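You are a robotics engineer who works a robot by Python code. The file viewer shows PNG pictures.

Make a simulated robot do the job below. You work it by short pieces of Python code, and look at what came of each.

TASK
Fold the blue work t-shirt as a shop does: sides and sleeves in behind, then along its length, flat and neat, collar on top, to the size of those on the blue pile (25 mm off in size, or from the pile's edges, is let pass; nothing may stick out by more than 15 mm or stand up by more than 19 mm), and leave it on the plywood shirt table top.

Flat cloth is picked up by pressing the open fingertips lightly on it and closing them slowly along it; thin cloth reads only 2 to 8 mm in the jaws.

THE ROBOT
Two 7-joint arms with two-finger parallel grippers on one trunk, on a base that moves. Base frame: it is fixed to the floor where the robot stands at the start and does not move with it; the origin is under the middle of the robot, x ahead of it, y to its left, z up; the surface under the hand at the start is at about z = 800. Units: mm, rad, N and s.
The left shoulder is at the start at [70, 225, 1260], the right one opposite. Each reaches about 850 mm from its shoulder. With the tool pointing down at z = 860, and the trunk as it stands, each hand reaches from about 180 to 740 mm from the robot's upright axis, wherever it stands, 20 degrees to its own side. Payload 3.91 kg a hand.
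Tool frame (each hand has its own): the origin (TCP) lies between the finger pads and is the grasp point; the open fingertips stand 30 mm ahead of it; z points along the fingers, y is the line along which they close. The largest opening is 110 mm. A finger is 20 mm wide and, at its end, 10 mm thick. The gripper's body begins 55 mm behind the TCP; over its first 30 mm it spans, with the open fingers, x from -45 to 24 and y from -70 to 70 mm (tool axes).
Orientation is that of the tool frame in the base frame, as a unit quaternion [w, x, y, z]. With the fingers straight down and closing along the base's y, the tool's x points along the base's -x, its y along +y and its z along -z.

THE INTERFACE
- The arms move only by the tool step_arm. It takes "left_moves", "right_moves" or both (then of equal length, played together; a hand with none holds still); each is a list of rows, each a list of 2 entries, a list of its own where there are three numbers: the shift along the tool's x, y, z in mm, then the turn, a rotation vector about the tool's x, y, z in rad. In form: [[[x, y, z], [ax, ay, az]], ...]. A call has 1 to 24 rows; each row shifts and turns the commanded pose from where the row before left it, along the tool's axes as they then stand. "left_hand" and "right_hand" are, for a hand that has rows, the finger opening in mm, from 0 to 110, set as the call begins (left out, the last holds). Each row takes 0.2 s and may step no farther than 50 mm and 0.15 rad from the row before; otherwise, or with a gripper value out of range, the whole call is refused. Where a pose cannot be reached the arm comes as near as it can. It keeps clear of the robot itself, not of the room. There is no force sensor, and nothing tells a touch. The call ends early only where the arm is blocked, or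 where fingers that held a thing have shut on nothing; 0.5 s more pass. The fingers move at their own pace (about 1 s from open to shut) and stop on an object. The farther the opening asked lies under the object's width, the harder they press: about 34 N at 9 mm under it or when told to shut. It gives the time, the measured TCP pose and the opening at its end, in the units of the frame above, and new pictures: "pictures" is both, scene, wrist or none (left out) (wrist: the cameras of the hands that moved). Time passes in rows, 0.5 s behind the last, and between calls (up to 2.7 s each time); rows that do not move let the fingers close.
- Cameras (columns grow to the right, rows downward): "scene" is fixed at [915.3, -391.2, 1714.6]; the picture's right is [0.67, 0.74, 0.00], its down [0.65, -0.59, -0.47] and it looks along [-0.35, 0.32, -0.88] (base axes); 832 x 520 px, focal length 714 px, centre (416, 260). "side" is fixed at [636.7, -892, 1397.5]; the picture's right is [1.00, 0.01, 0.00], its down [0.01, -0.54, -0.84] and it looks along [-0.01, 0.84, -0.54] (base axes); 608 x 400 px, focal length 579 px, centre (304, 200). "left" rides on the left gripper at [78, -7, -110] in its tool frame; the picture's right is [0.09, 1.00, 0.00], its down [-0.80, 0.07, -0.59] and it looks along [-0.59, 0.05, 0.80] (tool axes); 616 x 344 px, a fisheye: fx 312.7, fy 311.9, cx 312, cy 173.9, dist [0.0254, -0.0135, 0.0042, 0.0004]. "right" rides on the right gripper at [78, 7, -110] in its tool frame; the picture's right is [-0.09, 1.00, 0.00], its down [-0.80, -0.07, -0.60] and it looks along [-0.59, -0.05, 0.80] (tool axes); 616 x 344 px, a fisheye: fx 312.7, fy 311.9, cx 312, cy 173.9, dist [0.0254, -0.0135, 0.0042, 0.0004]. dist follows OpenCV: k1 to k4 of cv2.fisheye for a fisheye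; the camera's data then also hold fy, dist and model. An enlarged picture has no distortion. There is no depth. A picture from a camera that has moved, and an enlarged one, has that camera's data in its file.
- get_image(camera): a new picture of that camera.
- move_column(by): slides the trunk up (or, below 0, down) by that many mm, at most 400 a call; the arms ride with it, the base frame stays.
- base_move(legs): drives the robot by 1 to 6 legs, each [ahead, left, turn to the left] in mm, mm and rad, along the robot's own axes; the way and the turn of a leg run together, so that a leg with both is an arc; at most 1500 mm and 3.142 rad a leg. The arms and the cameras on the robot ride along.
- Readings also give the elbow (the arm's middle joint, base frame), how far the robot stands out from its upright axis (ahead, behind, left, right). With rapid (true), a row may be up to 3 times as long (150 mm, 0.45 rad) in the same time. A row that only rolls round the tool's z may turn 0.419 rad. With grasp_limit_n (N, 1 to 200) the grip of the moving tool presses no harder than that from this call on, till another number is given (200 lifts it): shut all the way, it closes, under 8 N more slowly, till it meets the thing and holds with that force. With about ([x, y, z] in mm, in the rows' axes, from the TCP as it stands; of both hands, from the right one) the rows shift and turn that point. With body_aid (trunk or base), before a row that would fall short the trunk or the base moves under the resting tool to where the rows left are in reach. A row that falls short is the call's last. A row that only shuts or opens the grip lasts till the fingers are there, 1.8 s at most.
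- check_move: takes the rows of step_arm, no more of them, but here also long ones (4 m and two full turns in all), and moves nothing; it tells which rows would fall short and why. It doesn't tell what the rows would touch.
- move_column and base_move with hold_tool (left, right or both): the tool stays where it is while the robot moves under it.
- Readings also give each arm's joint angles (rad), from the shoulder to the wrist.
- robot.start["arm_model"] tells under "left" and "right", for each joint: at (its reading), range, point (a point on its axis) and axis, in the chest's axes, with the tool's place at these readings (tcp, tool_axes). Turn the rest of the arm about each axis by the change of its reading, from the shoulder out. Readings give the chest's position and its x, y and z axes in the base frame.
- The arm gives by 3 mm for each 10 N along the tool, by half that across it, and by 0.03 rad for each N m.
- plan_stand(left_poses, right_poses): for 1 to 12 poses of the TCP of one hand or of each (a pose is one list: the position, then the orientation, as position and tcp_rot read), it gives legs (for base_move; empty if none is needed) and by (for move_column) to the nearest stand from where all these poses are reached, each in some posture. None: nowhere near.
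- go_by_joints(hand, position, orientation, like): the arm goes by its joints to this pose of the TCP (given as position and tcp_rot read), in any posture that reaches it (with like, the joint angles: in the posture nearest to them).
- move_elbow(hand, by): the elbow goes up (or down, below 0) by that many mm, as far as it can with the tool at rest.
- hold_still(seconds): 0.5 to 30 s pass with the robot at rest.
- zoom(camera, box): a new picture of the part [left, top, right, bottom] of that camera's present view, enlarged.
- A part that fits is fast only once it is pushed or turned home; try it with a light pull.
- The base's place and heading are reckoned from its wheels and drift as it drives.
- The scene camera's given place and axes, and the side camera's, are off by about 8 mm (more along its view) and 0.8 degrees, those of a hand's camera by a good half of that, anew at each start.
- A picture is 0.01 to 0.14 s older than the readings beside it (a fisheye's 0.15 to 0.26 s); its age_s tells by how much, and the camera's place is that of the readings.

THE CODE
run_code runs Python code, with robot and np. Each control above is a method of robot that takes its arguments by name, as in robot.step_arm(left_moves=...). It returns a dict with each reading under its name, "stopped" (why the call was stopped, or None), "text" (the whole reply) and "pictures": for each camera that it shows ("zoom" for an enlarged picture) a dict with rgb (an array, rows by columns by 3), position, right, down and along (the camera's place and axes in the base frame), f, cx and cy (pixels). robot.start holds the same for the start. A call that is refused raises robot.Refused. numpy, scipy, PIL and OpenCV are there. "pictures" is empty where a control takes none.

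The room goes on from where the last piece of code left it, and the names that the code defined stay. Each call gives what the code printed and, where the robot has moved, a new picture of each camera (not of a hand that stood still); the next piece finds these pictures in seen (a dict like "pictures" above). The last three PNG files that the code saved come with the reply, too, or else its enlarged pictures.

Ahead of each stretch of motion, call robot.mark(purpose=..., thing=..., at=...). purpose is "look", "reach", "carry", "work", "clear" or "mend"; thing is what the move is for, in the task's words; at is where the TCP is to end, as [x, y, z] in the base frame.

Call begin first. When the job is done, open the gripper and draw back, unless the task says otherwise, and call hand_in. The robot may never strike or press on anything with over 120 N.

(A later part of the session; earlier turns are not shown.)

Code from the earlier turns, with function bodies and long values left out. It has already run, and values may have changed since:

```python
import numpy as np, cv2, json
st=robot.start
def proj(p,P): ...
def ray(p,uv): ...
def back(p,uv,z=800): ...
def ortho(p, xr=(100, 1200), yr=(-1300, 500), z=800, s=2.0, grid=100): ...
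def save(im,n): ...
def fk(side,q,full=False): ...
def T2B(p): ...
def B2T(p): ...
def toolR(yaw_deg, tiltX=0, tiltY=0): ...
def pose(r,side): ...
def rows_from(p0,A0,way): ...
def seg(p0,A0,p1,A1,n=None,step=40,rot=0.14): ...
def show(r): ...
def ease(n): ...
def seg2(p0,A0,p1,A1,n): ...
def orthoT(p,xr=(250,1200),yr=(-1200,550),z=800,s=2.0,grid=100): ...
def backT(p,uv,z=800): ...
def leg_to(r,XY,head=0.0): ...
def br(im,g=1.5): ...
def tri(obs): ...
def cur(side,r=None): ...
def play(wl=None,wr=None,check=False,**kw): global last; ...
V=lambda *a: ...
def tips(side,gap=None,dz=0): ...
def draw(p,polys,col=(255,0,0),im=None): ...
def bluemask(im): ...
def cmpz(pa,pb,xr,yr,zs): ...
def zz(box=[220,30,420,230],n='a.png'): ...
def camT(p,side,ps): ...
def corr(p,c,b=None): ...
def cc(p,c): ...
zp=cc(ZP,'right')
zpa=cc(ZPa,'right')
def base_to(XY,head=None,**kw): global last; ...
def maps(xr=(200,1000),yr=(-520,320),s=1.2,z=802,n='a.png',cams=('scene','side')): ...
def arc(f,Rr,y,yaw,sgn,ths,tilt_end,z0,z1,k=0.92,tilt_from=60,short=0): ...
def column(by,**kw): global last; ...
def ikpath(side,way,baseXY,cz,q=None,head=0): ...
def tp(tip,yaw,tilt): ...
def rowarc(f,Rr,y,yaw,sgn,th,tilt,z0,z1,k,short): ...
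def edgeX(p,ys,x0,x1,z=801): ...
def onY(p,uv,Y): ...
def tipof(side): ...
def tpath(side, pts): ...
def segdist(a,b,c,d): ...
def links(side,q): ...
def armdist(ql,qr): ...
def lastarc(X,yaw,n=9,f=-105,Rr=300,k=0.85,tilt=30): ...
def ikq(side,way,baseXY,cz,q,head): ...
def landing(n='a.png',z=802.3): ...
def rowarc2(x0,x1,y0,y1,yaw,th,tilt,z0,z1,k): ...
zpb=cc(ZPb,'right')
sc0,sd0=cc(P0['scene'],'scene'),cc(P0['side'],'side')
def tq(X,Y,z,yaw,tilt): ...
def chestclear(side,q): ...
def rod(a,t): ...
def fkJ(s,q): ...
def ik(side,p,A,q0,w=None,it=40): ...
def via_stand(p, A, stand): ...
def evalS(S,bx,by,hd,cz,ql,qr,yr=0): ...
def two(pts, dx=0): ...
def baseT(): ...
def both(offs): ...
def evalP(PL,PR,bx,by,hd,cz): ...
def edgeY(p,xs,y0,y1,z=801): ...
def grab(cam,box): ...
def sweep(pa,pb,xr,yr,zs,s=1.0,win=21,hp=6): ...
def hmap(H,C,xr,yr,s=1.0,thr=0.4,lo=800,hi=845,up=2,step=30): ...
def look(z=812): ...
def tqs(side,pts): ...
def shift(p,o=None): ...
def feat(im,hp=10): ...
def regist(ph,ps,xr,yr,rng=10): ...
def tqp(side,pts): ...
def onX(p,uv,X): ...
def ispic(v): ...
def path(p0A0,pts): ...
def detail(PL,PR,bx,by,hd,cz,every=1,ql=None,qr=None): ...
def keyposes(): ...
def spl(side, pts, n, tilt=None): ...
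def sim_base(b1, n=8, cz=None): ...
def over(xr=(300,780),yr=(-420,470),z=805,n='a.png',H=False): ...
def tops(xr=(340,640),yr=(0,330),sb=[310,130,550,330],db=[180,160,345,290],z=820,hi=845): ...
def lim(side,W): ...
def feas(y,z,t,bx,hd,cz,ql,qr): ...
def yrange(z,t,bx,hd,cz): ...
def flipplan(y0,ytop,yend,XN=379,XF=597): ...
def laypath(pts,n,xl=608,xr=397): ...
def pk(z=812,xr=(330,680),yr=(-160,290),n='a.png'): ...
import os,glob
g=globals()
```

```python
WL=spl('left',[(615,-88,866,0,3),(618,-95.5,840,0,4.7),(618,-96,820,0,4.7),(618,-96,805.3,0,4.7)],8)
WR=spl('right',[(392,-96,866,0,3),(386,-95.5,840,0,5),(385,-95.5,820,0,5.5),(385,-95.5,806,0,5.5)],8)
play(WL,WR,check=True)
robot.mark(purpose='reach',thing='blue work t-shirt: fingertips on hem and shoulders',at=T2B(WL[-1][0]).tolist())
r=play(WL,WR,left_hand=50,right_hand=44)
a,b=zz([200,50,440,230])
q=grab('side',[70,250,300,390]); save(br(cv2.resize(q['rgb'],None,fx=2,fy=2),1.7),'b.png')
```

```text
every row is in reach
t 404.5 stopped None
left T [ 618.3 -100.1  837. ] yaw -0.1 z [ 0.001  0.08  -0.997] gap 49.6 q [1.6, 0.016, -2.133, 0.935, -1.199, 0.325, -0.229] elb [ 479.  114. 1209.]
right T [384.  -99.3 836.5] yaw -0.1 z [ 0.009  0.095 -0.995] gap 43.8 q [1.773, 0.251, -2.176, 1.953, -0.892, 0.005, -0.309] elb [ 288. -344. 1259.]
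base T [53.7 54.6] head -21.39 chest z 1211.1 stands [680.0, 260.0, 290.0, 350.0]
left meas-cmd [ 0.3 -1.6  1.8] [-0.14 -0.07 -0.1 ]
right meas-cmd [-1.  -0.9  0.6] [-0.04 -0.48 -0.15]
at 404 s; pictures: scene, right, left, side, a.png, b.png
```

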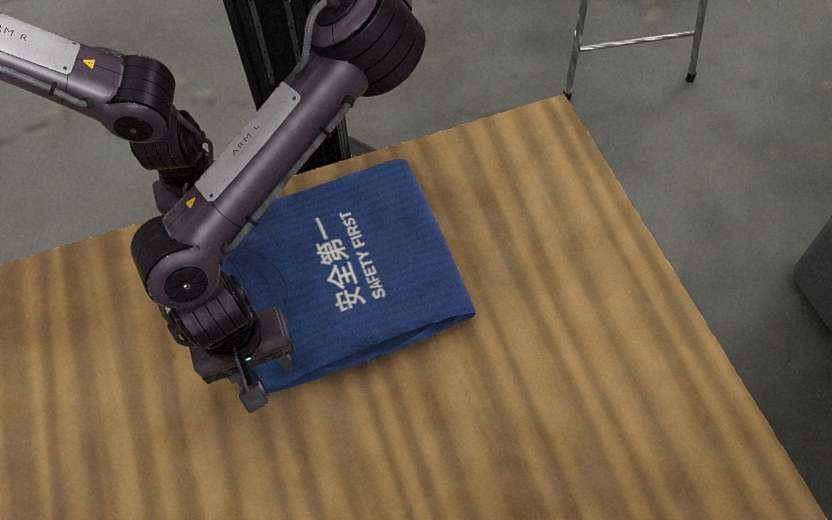

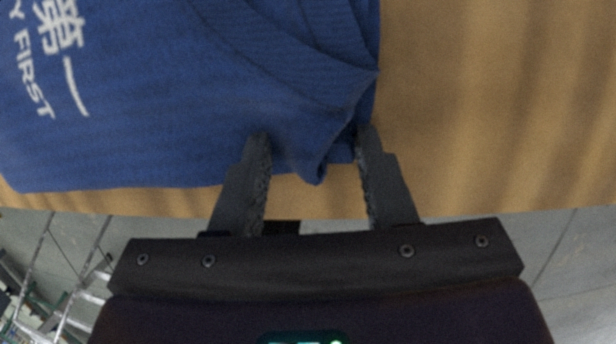

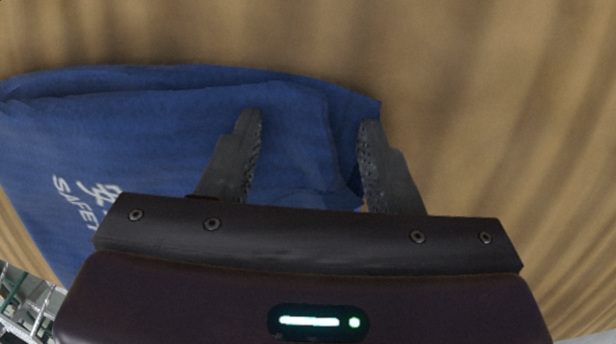

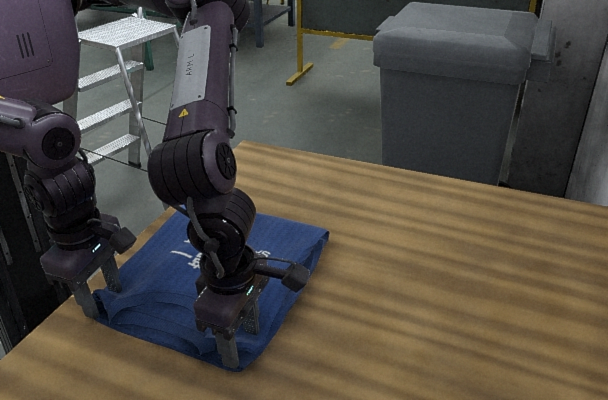

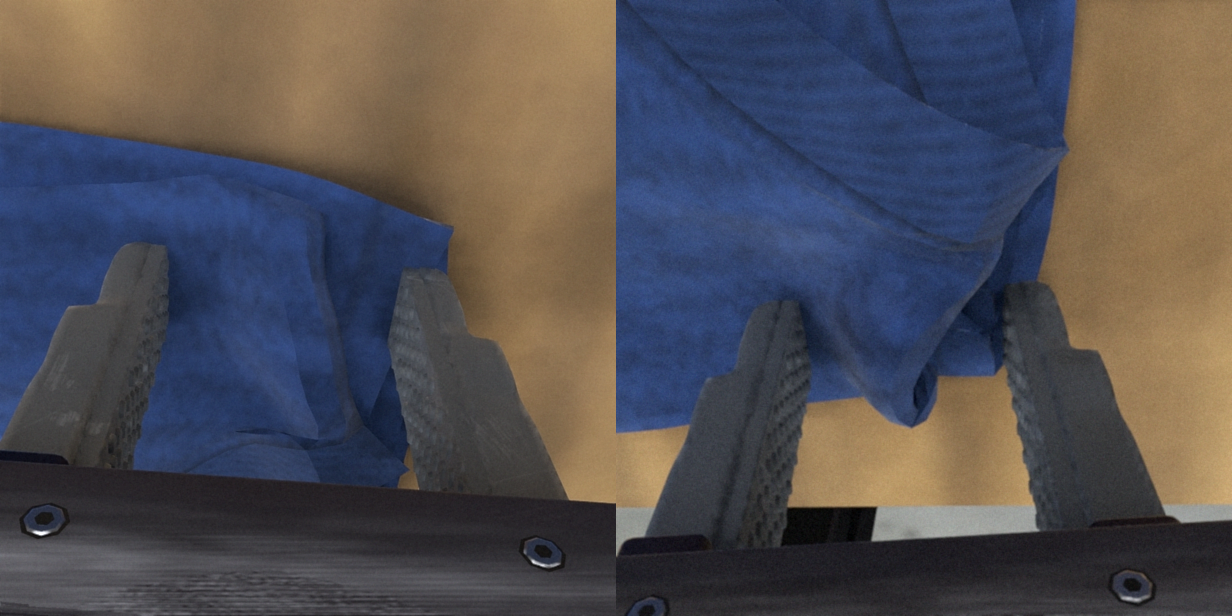

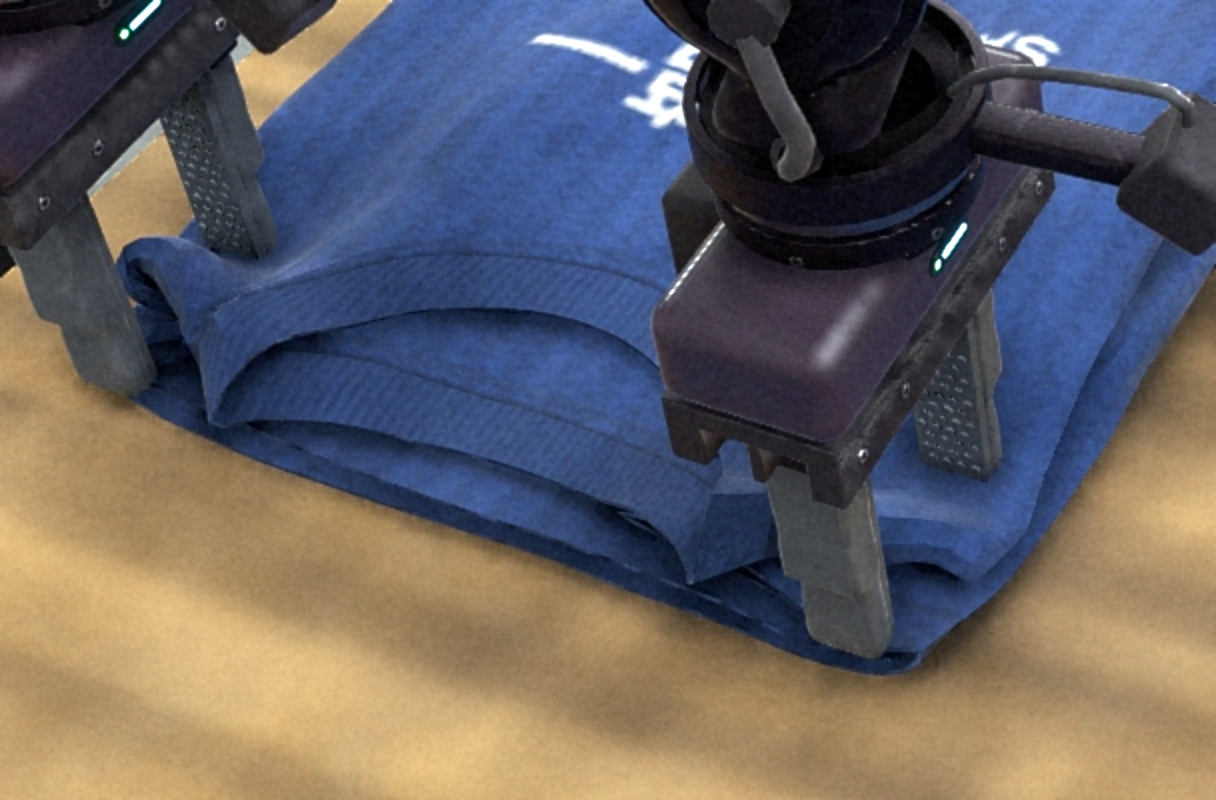

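```python
WL=[tq(618,-96-d,805.4,0,t) for d,t in ((3.5,5.3),(6.5,5.9),(7.5,6))]
WR=[tq(385,-95.5-d,806,0,t) for d,t in ((2.2,5.9),(4,6.3),(4.5,6.4))]
robot.mark(purpose='work',thing='blue work t-shirt: ease the top half forward over the hem',at=T2B(WL[-1][0]).tolist())
r=play(WL,WR,left_hand=35,right_hand=35)
a,b=zz([200,50,440,230],'c.png')
a,b=pk(808)
q=grab('side',[70,250,300,390]); save(br(cv2.resize(q['rgb'],None,fx=2,fy=2),1.7),'b.png')
```

```text
t 405.4 stopped None
left T [ 618.9 -107.5  837. ] yaw 0.1 z [ 0.002  0.108 -0.994] gap 34.4 q [1.588, -0.051, -2.159, 0.848, -1.227, 0.361, -0.246] elb [ 471.   97. 1205.]
right T [ 384.1 -104.5  836.1] yaw -0.0 z [ 0.002  0.118 -0.993] gap 33.2 q [1.772, 0.283, -2.182, 1.957, -0.874, 0.017, -0.34] elb [ 282. -351. 1258.]
base T [53.7 54.7] head -21.39 chest z 1210.9 stands [680.0, 260.0, 290.0, 360.0]
left meas-cmd [ 0.9 -0.8  1.8] [ 0.2  -0.12  0.12]
right meas-cmd [-0.9 -1.2  0.3] [ 0.39 -0.12 -0.02]
at 406 s; pictures: scene, right, left, side, c.png, a.png, b.png
```

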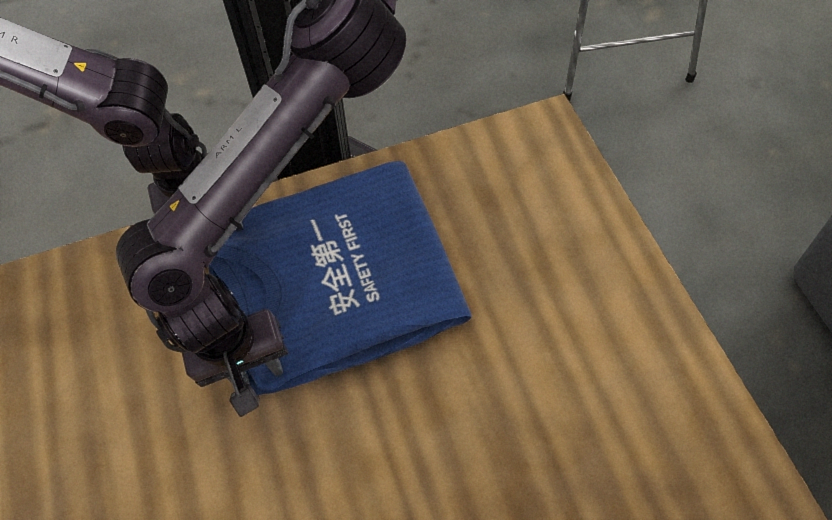

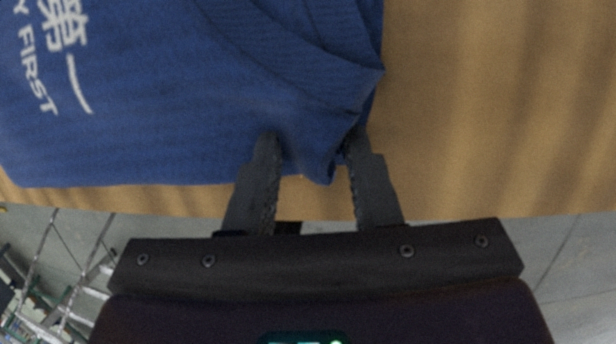

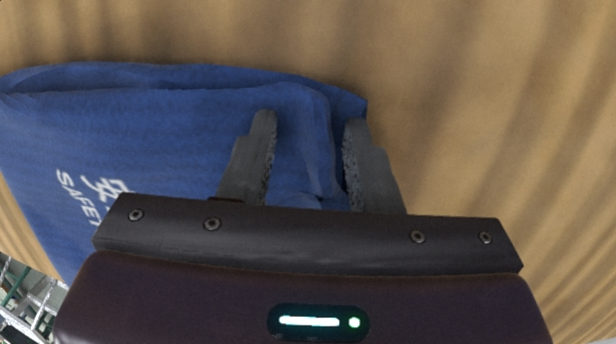

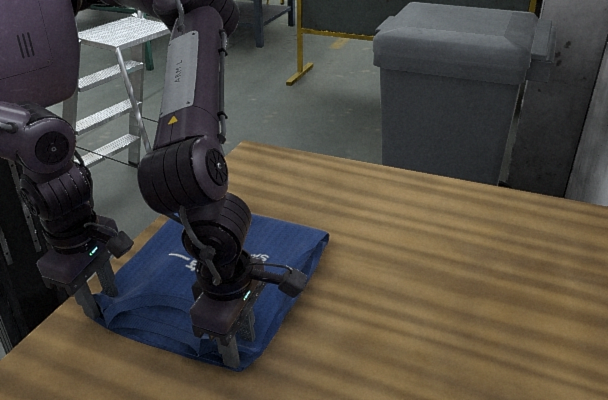

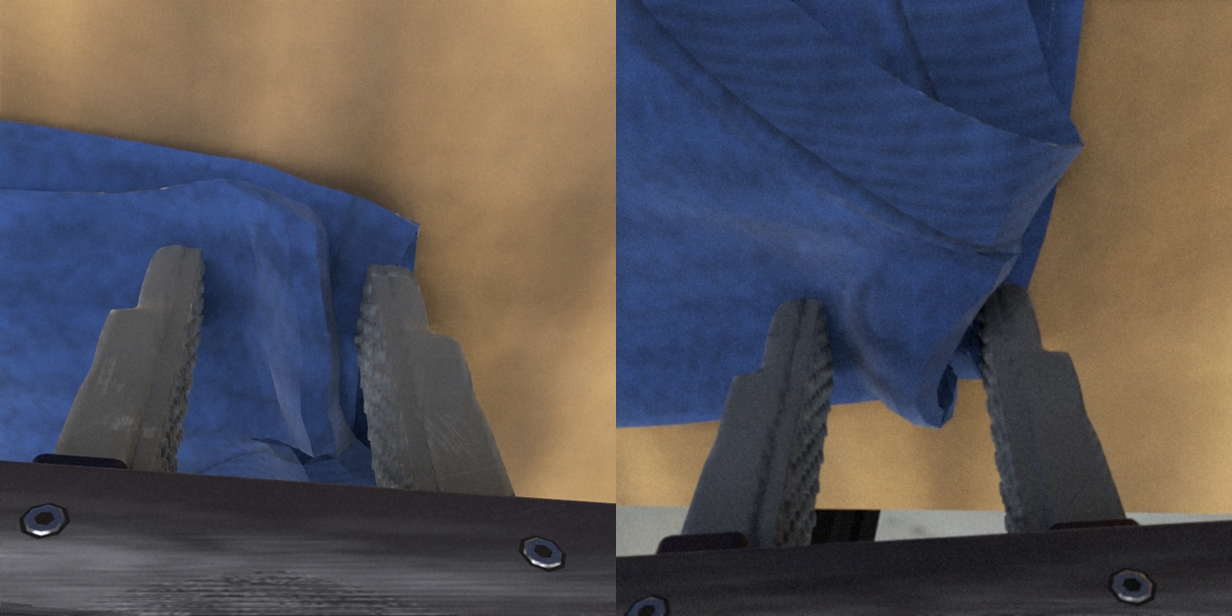

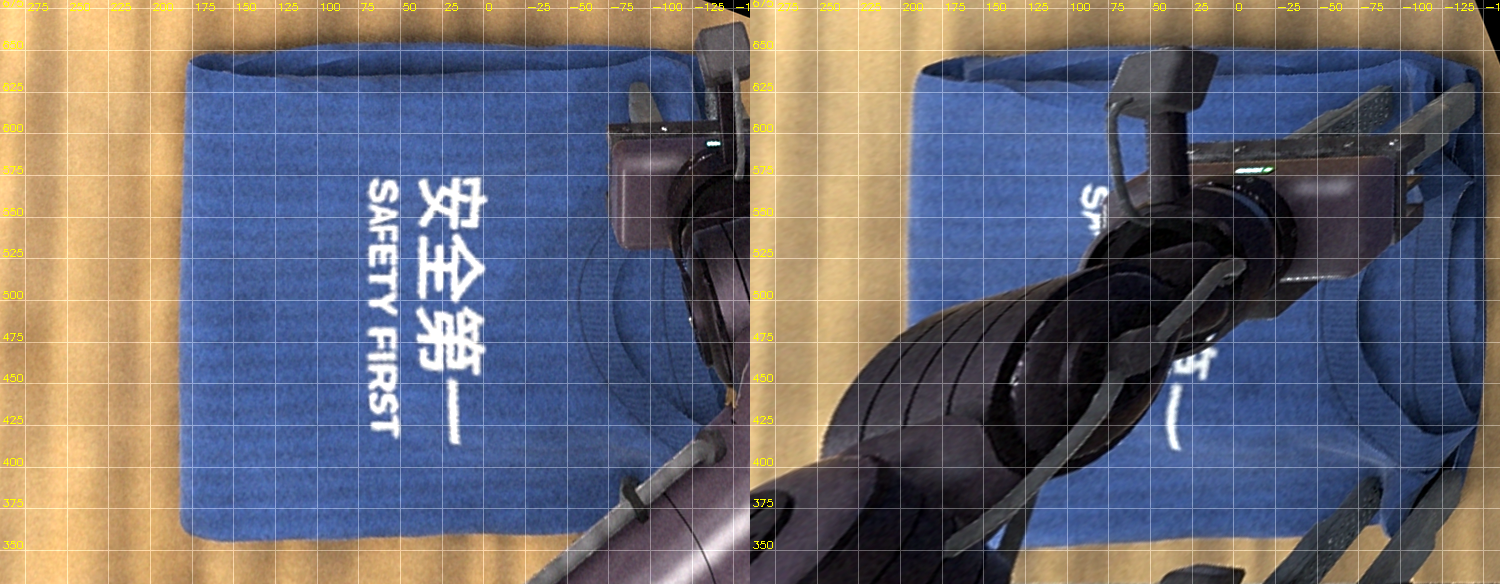

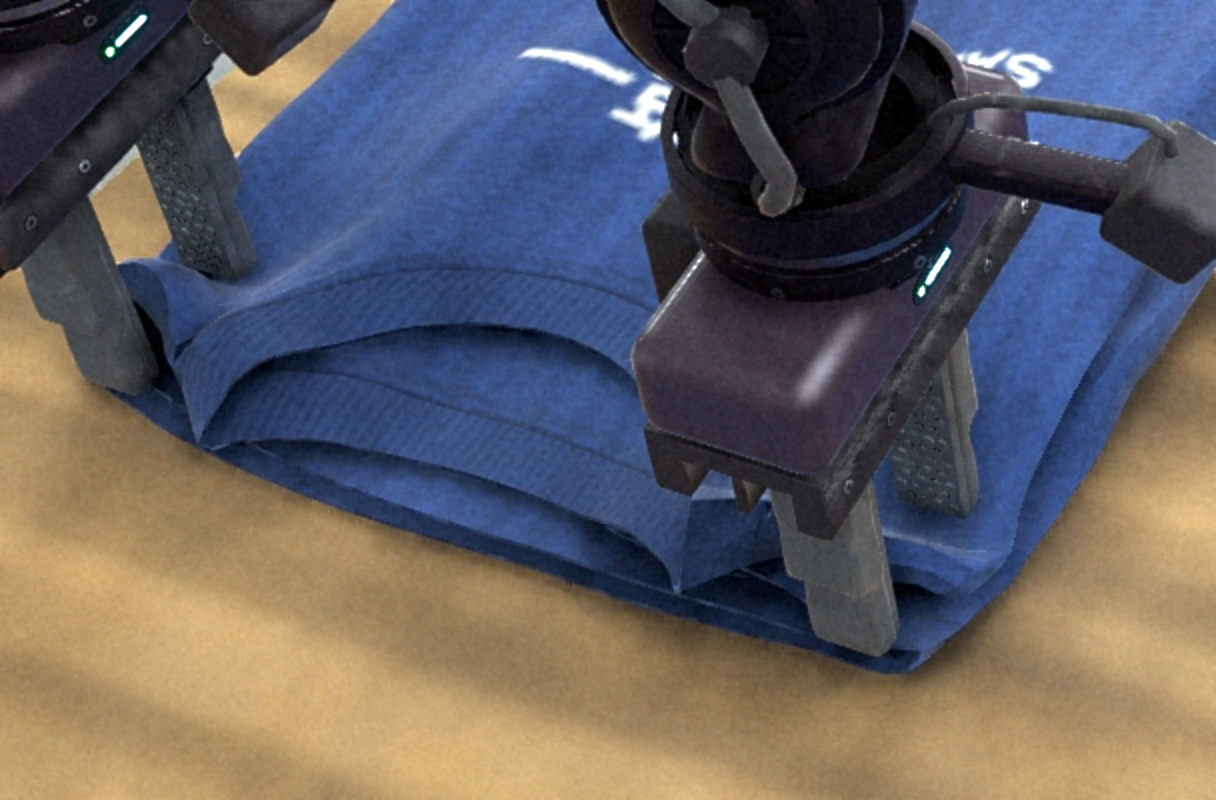

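```python
def hop(side,p0,p1,n=7,h=24):
    # lift straight, cross, come straight down
    p0=list(p0); p1=list(p1); zt=max(p0[2],p1[2])+h
    a=p0[:2]+[zt-7]+p0[3:]; b=p1[:2]+[zt-7]+p1[3:]
    m=[(u+v)/2 for u,v in zip(p0,p1)]; m[2]=zt+2
    return spl(side,[tuple(p0),tuple(a),tuple(m),tuple(b),tuple(p1)],n)
Lp=[(618,-103.5,805.4,0,6),(580,-106,806,0,3),(616,-102,806,0,2)]
Rp=[(385,-100,806,0,6.4),(380,-100,806.5,0,2),(412,-110,806.5,0,3)]
WL=[];WR=[]
for i in range(2):
    WL+=hop('left',Lp[i],Lp[i+1],9,32)+[tq(*Lp[i+1])]; WR+=hop('right',Rp[i],Rp[i+1],9,32)+[tq(*Rp[i+1])]
print(lim('left',WL),lim('right',WR)); play(WL,WR,check=True)
for w in WL: print((w[0]+30*w[1][:,2]).round(1))
```

```text
(20, np.float64(13.3), np.float64(0.018)) (20, np.float64(12.8), np.float64(0.04))
every row is in reach
[ 618.  -103.5  814.3]
[ 618.  -103.5  824.7]
[ 617.3 -103.5  832.8]
[ 605.9 -104.3  838.9]
[ 592.7 -105.2  839. ]
[ 580.9 -105.9  833.1]
[ 580.  -106.   825.1]
[ 580.  -106.   814.9]
[ 580. -106.  806.]
[ 580. -106.  806.]
[ 580.  -106.   814.3]
[ 580.  -106.   824.2]
[ 580.4 -106.   832.3]
[ 591.4 -104.7  838.8]
[ 604.6 -103.3  838.8]
[ 615.6 -102.   832.3]
[ 616.  -102.   824.2]
[ 616.  -102.   814.3]
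[ 616. -102.  806.]
[ 616. -102.  806.]
at 406 s; pictures: scene, side
```

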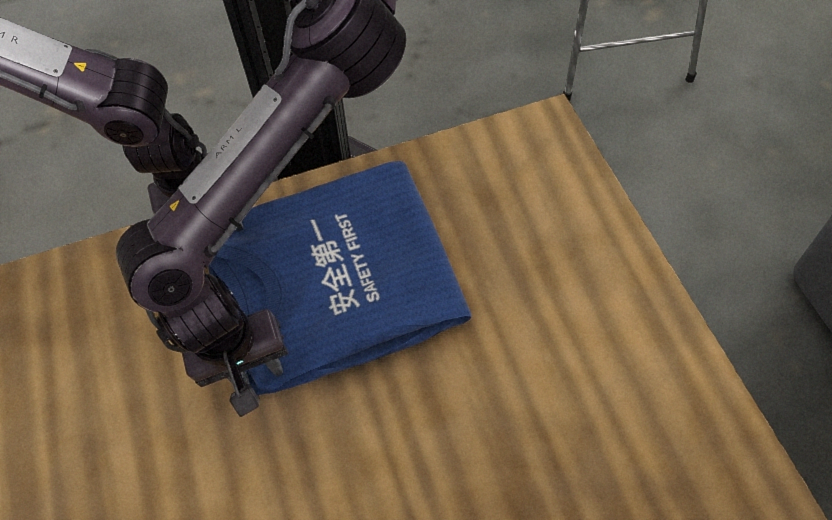

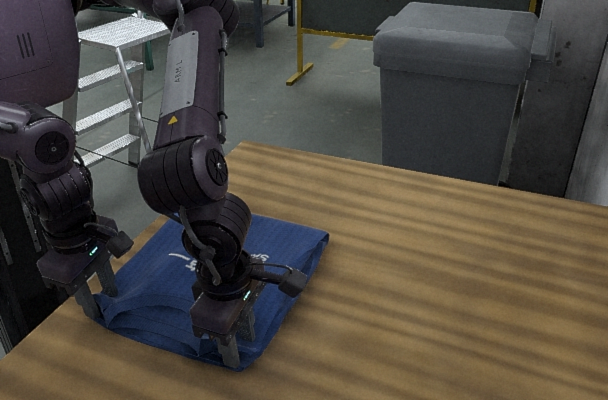

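```python
WL=spl('left',[(618,-103.5,805.4,0,6),(618,-104,826,0,6),(612,-103,846,0,4),(596,-100,852,0,3)],6)
WR=spl('right',[(385,-100,806,0,6.4),(385,-101.5,826,0,6),(385,-101,846,0,4),(384,-99,852,0,3)],6)
robot.mark(purpose='reach',thing='blue work t-shirt: ridges at the shoulders',at=T2B(WL[-1][0]).tolist())
r=play(WL,WR)
q=grab('side',[70,250,300,390]); save(br(cv2.resize(q['rgb'],None,fx=2,fy=2),1.7),'b.png')
pl2=grab('left',[220,20,450,230]); pr2=grab('right',[220,30,450,210])
save(np.hstack([br(orthoT(pl2,(520,670),(-160,-30),815,0.25,10),1.8),br(orthoT(pr2,(330,480),(-160,-30),815,0.25,10),1.8)]),'c.png')
save(br(orthoT(q,(330,670),(-160,-30),815,0.33,10),1.8),'a.png')
```

```text
t 407.3 stopped None
left T [ 596.4 -102.5  882.1] yaw 0.1 z [-0.002  0.053 -0.999] gap 34.2 q [1.693, 0.108, -2.037, 1.145, -1.255, 0.284, -0.143] elb [ 488.  139. 1239.]
right T [ 383.3 -102.5  881.2] yaw -0.1 z [-0.     0.057 -0.998] gap 35.6 q [1.871, 0.267, -2.103, 2.016, -0.99, 0.089, -0.25] elb [ 280. -345. 1288.]
base T [53.6 54.7] head -21.39 chest z 1210.8 stands [660.0, 260.0, 320.0, 360.0]
left meas-cmd [ 0.4 -0.9  0.1] [0.01 0.1  0.15]
right meas-cmd [-0.7 -1.9 -0.8] [ 0.26  0.03 -0.1 ]
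at 407 s; pictures: scene, right, left, side, b.png, c.png, a.png
```

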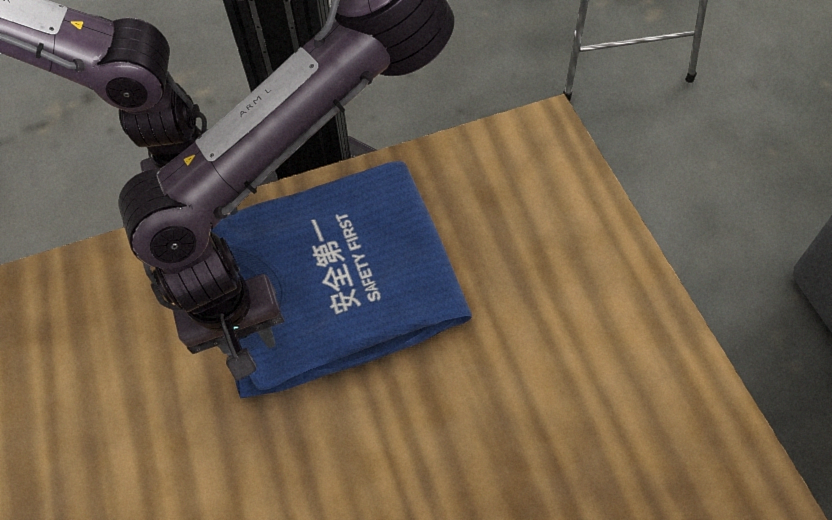

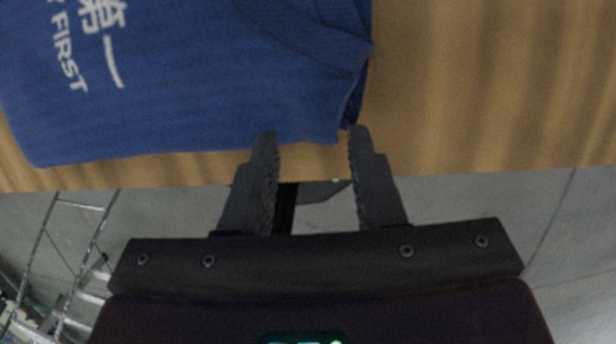

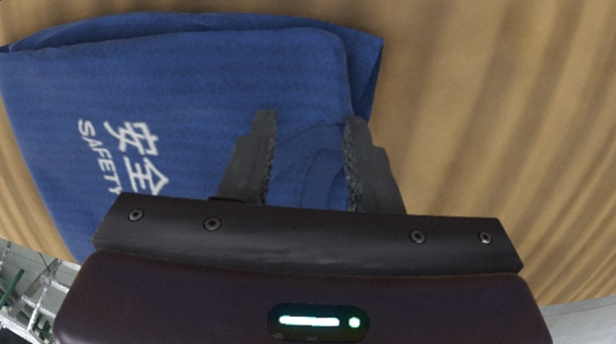

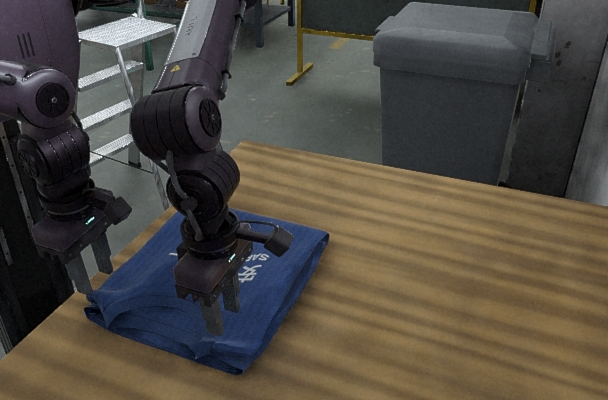

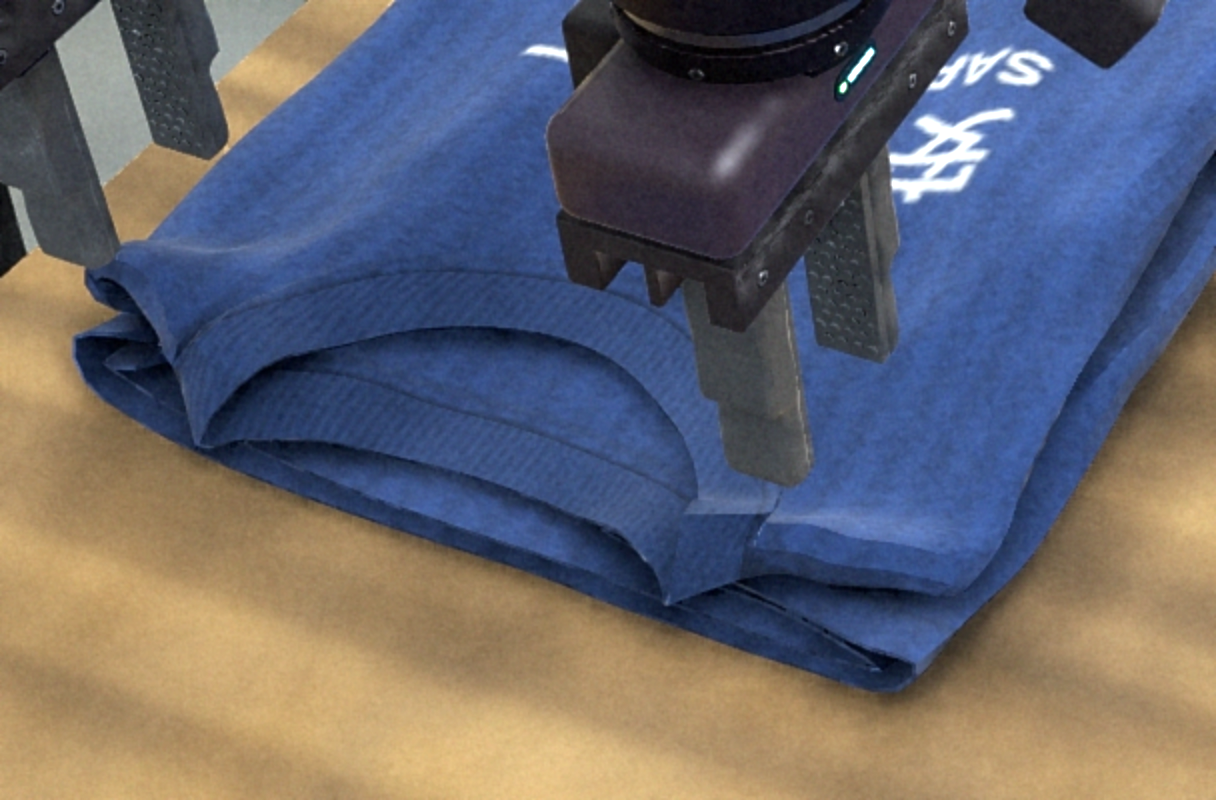

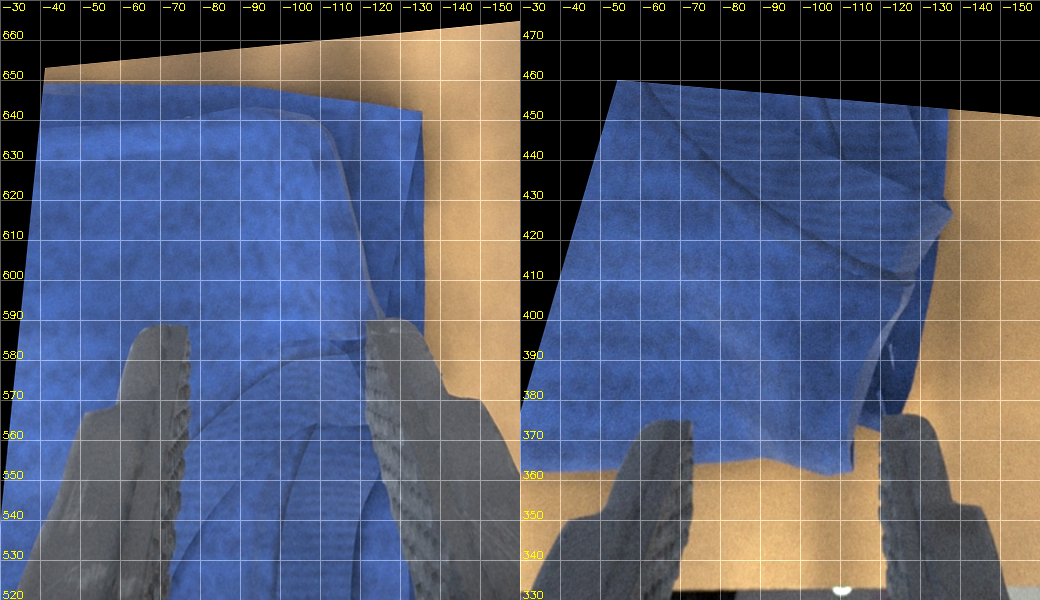

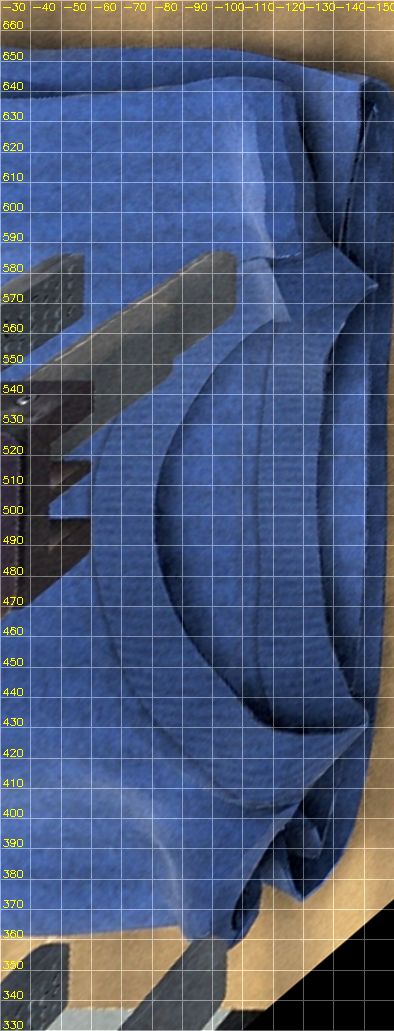

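```python
Lp=[(596,-100,852,0,3),(579,-111,806,0,2),(620,-107,806,0,2)]
Rp=[(384,-99,852,0,3),(381,-101,807,0,2),(416,-115,806.5,0,2)]
WL=spl('left',[Lp[0],(581,-107,843,0,2),(579,-108,826,0,2),Lp[1]],9)+[tq(*Lp[1])]
WR=spl('right',[Rp[0],(381,-99,843,0,2),(381,-99,826,0,2),Rp[1]],9)+[tq(*Rp[1])]
WL+=hop('left',Lp[1],Lp[2],9,28)+[tq(*Lp[2])]; WR+=hop('right',Rp[1],Rp[2],9,28)+[tq(*Rp[2])]
print(lim('left',WL),lim('right',WR)); play(WL,WR,check=True)
robot.mark(purpose='work',thing='blue work t-shirt: pat shoulders and collar flat',at=T2B(WL[-1][0]).tolist())
r=play(WL,WR,left_hand=0,right_hand=0,grasp_limit_n=200)
q=grab('side',[70,250,300,390]); save(br(cv2.resize(q['rgb'],None,fx=2,fy=2),1.7),'b.png')
a,b=pk(808)
```

```text
(20, np.float64(13.4), np.float64(0.007)) (20, np.float64(12.9), np.float64(0.008))
every row is in reach
t 411.4 stopped None
left T [ 620.2 -109.2  837.7] yaw 0.1 z [-0.     0.035 -0.999] gap 0.0 q [1.595, 0.03, -2.11, 0.939, -1.169, 0.318, -0.225] elb [ 481.  118. 1208.]
right T [ 415.4 -117.6  838.2] yaw -0.1 z [ 0.     0.041 -0.999] gap 0.0 q [1.787, 0.211, -2.183, 1.838, -0.935, 0.073, -0.365] elb [ 293. -333. 1263.]
base T [53.7 54.7] head -21.39 chest z 1210.8 stands [680.0, 260.0, 300.0, 340.0]
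left meas-cmd [ 0.2 -1.1  1.7] [-0.02  0.02  0.15]
right meas-cmd [-0.6 -1.6  1.7] [ 0.34 -0.02 -0.1 ]
at 412 s; pictures: scene, right, left, side, b.png, a.png
```

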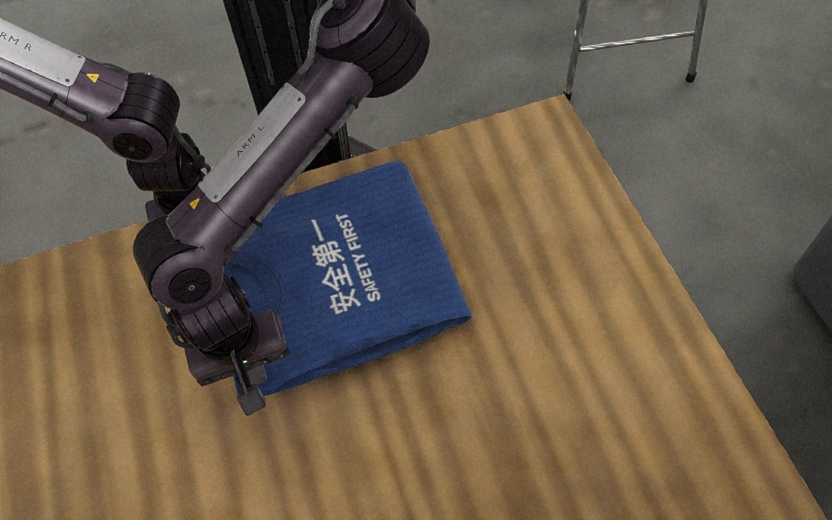

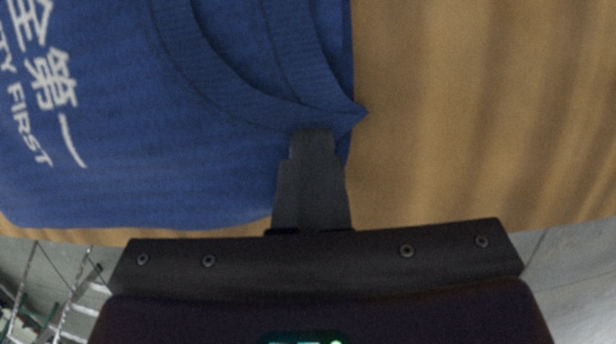

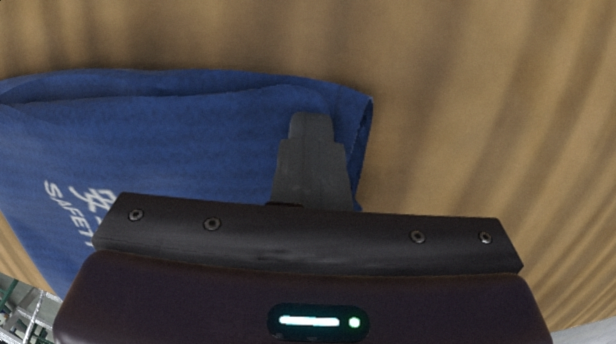

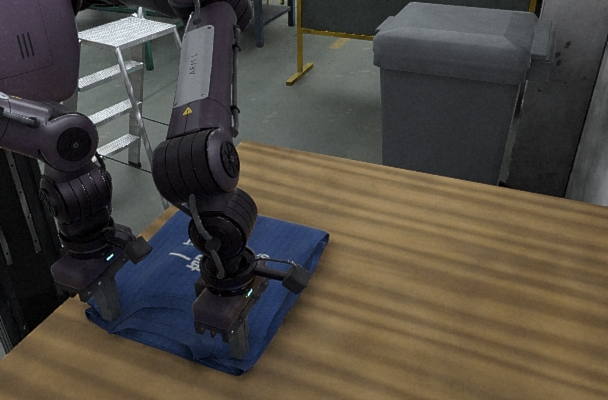

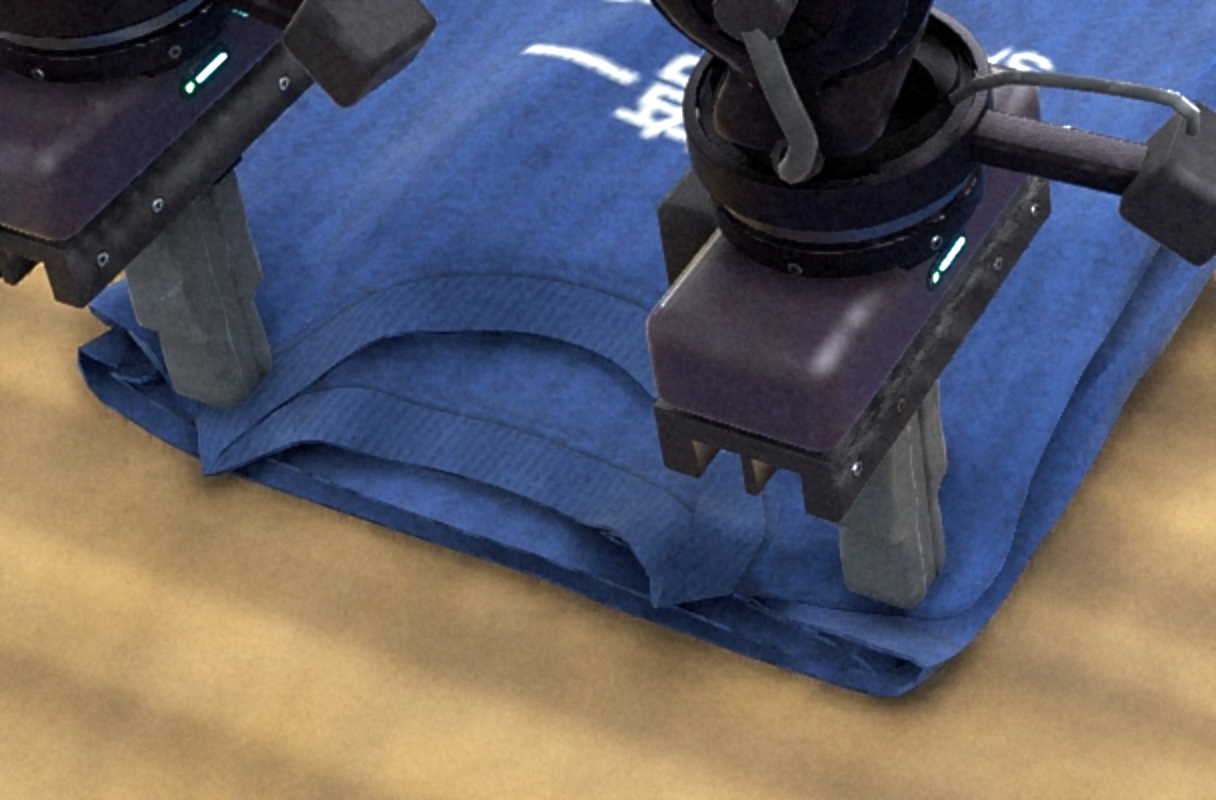

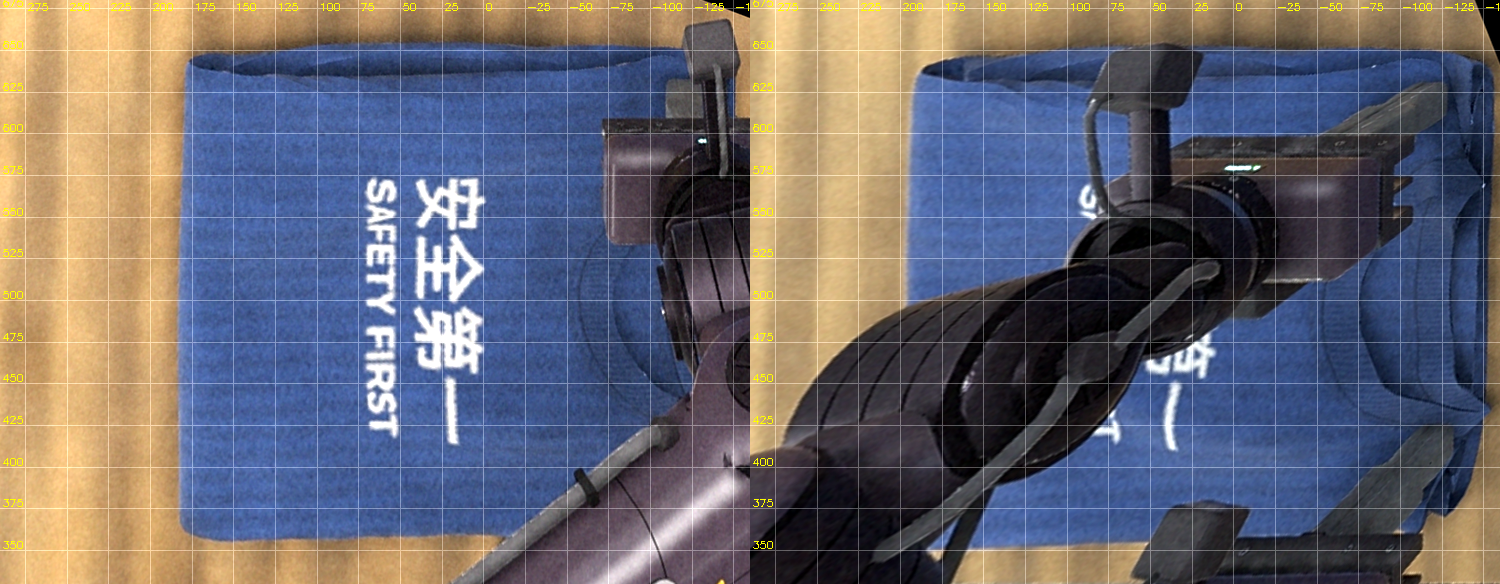

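```python
for yw in (90,-90):
    A=toolR(yw,0,0); print(yw,A[:,0].round(2),A[:,1].round(2))
    W=spl('left',[(620,-107,806,0,2),(620,-105,835,0,2),(570,-20,870,yw*.3,0),(440,100,865,yw*.9,0),(412,120,850,yw,0)],20)
    print(lim('left',W)); play(W,None,check=True)
```

```text
90 [0. 1. 0.] [ 1. -0.  0.]
(20, np.float64(24.1), np.float64(0.118))
every row is in reach
-90 [ 0. -1.  0.] [-1. -0.  0.]
(20, np.float64(24.1), np.float64(0.118))
every row is in reach
at 412 s; pictures: scene, side
```

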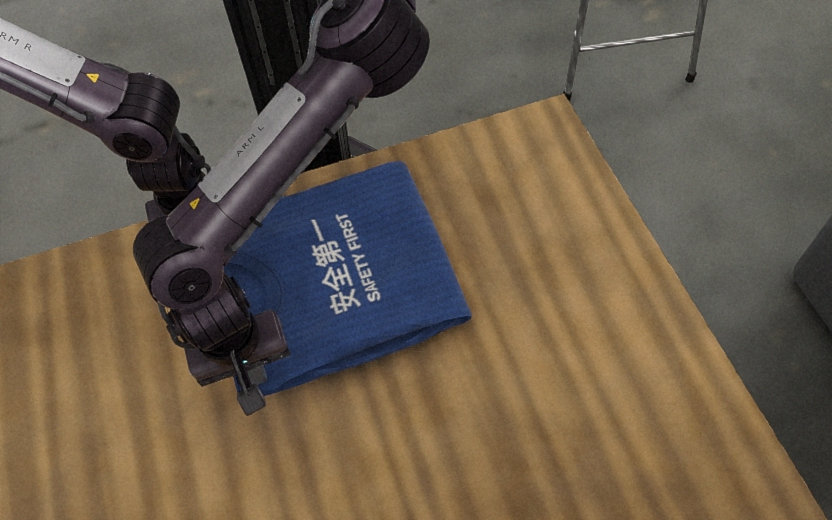

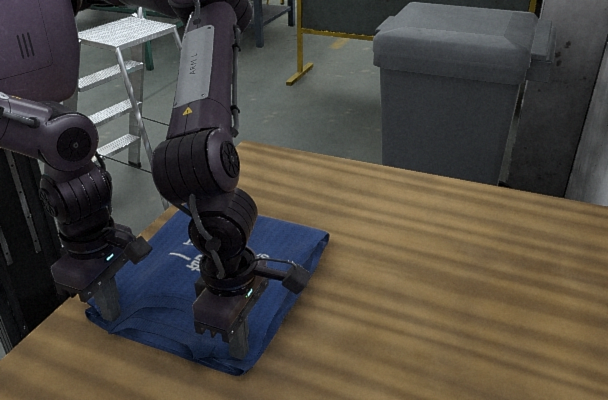

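```python
W=spl('left',[(620,-107,806,0,2),(620,-105,835,0,2),(570,-15,872,27,0),(440,105,868,81,0),(411,125,856,90,0)],18)
print(lim('left',W))
robot.mark(purpose='reach',thing='blue work t-shirt: length fold, near part',at=T2B(W[-1][0]).tolist())
r=play(W[:3],None)
r=play(W[3:],None,left_hand=40)
pl=grab('left',[60,0,560,260]); sc_=grab('scene',[290,140,500,340])
save(br(np.hstack([pl['rgb'],cv2.resize(sc_['rgb'],(986,616))]),1.6),'b.png')
H,C=sweep(pl,sc_,(340,670),(60,220),np.arange(800,850,0.5),s=0.67,win=24,hp=7)
save(np.hstack([hmap(H,C,None,None,thr=0.25,step=20,up=2,hi=845),cv2.resize(br(orthoT(pl,(340,670),(60,220),820,0.67,20),1.7),None,fx=2,fy=2),cv2.resize(br(orthoT(sc_,(340,670),(60,220),820,0.67,20),1.7),None,fx=2,fy=2)]),'c.png')
```

```text
(18, np.float64(27.5), np.float64(0.128))
t 413.3 stopped None
left T [617.1 -98.  877.5] yaw 1.7 z [-0.001  0.033 -0.999] gap 0.0 q [1.679, 0.112, -2.054, 1.075, -1.23, 0.304, -0.178] elb [ 488.  140. 1234.]
right T [ 415.8 -117.6  837.9] yaw -0.1 z [ 0.     0.041 -0.999] gap 0.0 q [1.787, 0.211, -2.183, 1.838, -0.935, 0.075, -0.365] elb [ 293. -333. 1263.]
base T [53.6 54.6] head -21.39 chest z 1210.6 stands [670.0, 260.0, 320.0, 340.0]
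left meas-cmd [ 0.3 -0.6  0. ] [ 0.07  0.03 -0.16]
right meas-cmd [-0.2 -1.5  1.4] [ 0.34 -0.02 -0.1 ]
t 417.3 stopped None
left T [411.  124.7 885.5] yaw 90.0 z [ 0.002 -0.004 -1.   ] gap 40.0 q [1.768, 0.984, -2.056, 2.403, -1.269, -0.164, 1.745] elb [ 459.  393. 1237.]
right T [ 416.  -117.3  837.9] yaw -0.2 z [-0.001  0.038 -0.999] gap 0.0 q [1.787, 0.211, -2.183, 1.833, -0.937, 0.077, -0.367] elb [ 293. -333. 1263.]
base T [53.6 54.6] head -21.39 chest z 1210.4 stands [500.0, 260.0, 540.0, 340.0]
left meas-cmd [ 0.  -0.3 -0.5] [-0.22 -0.12  0.  ]
right meas-cmd [ 0.  -1.2  1.4] [ 0.2   0.07 -0.21]
at 417 s; pictures: scene, left, side, b.png, c.png
```

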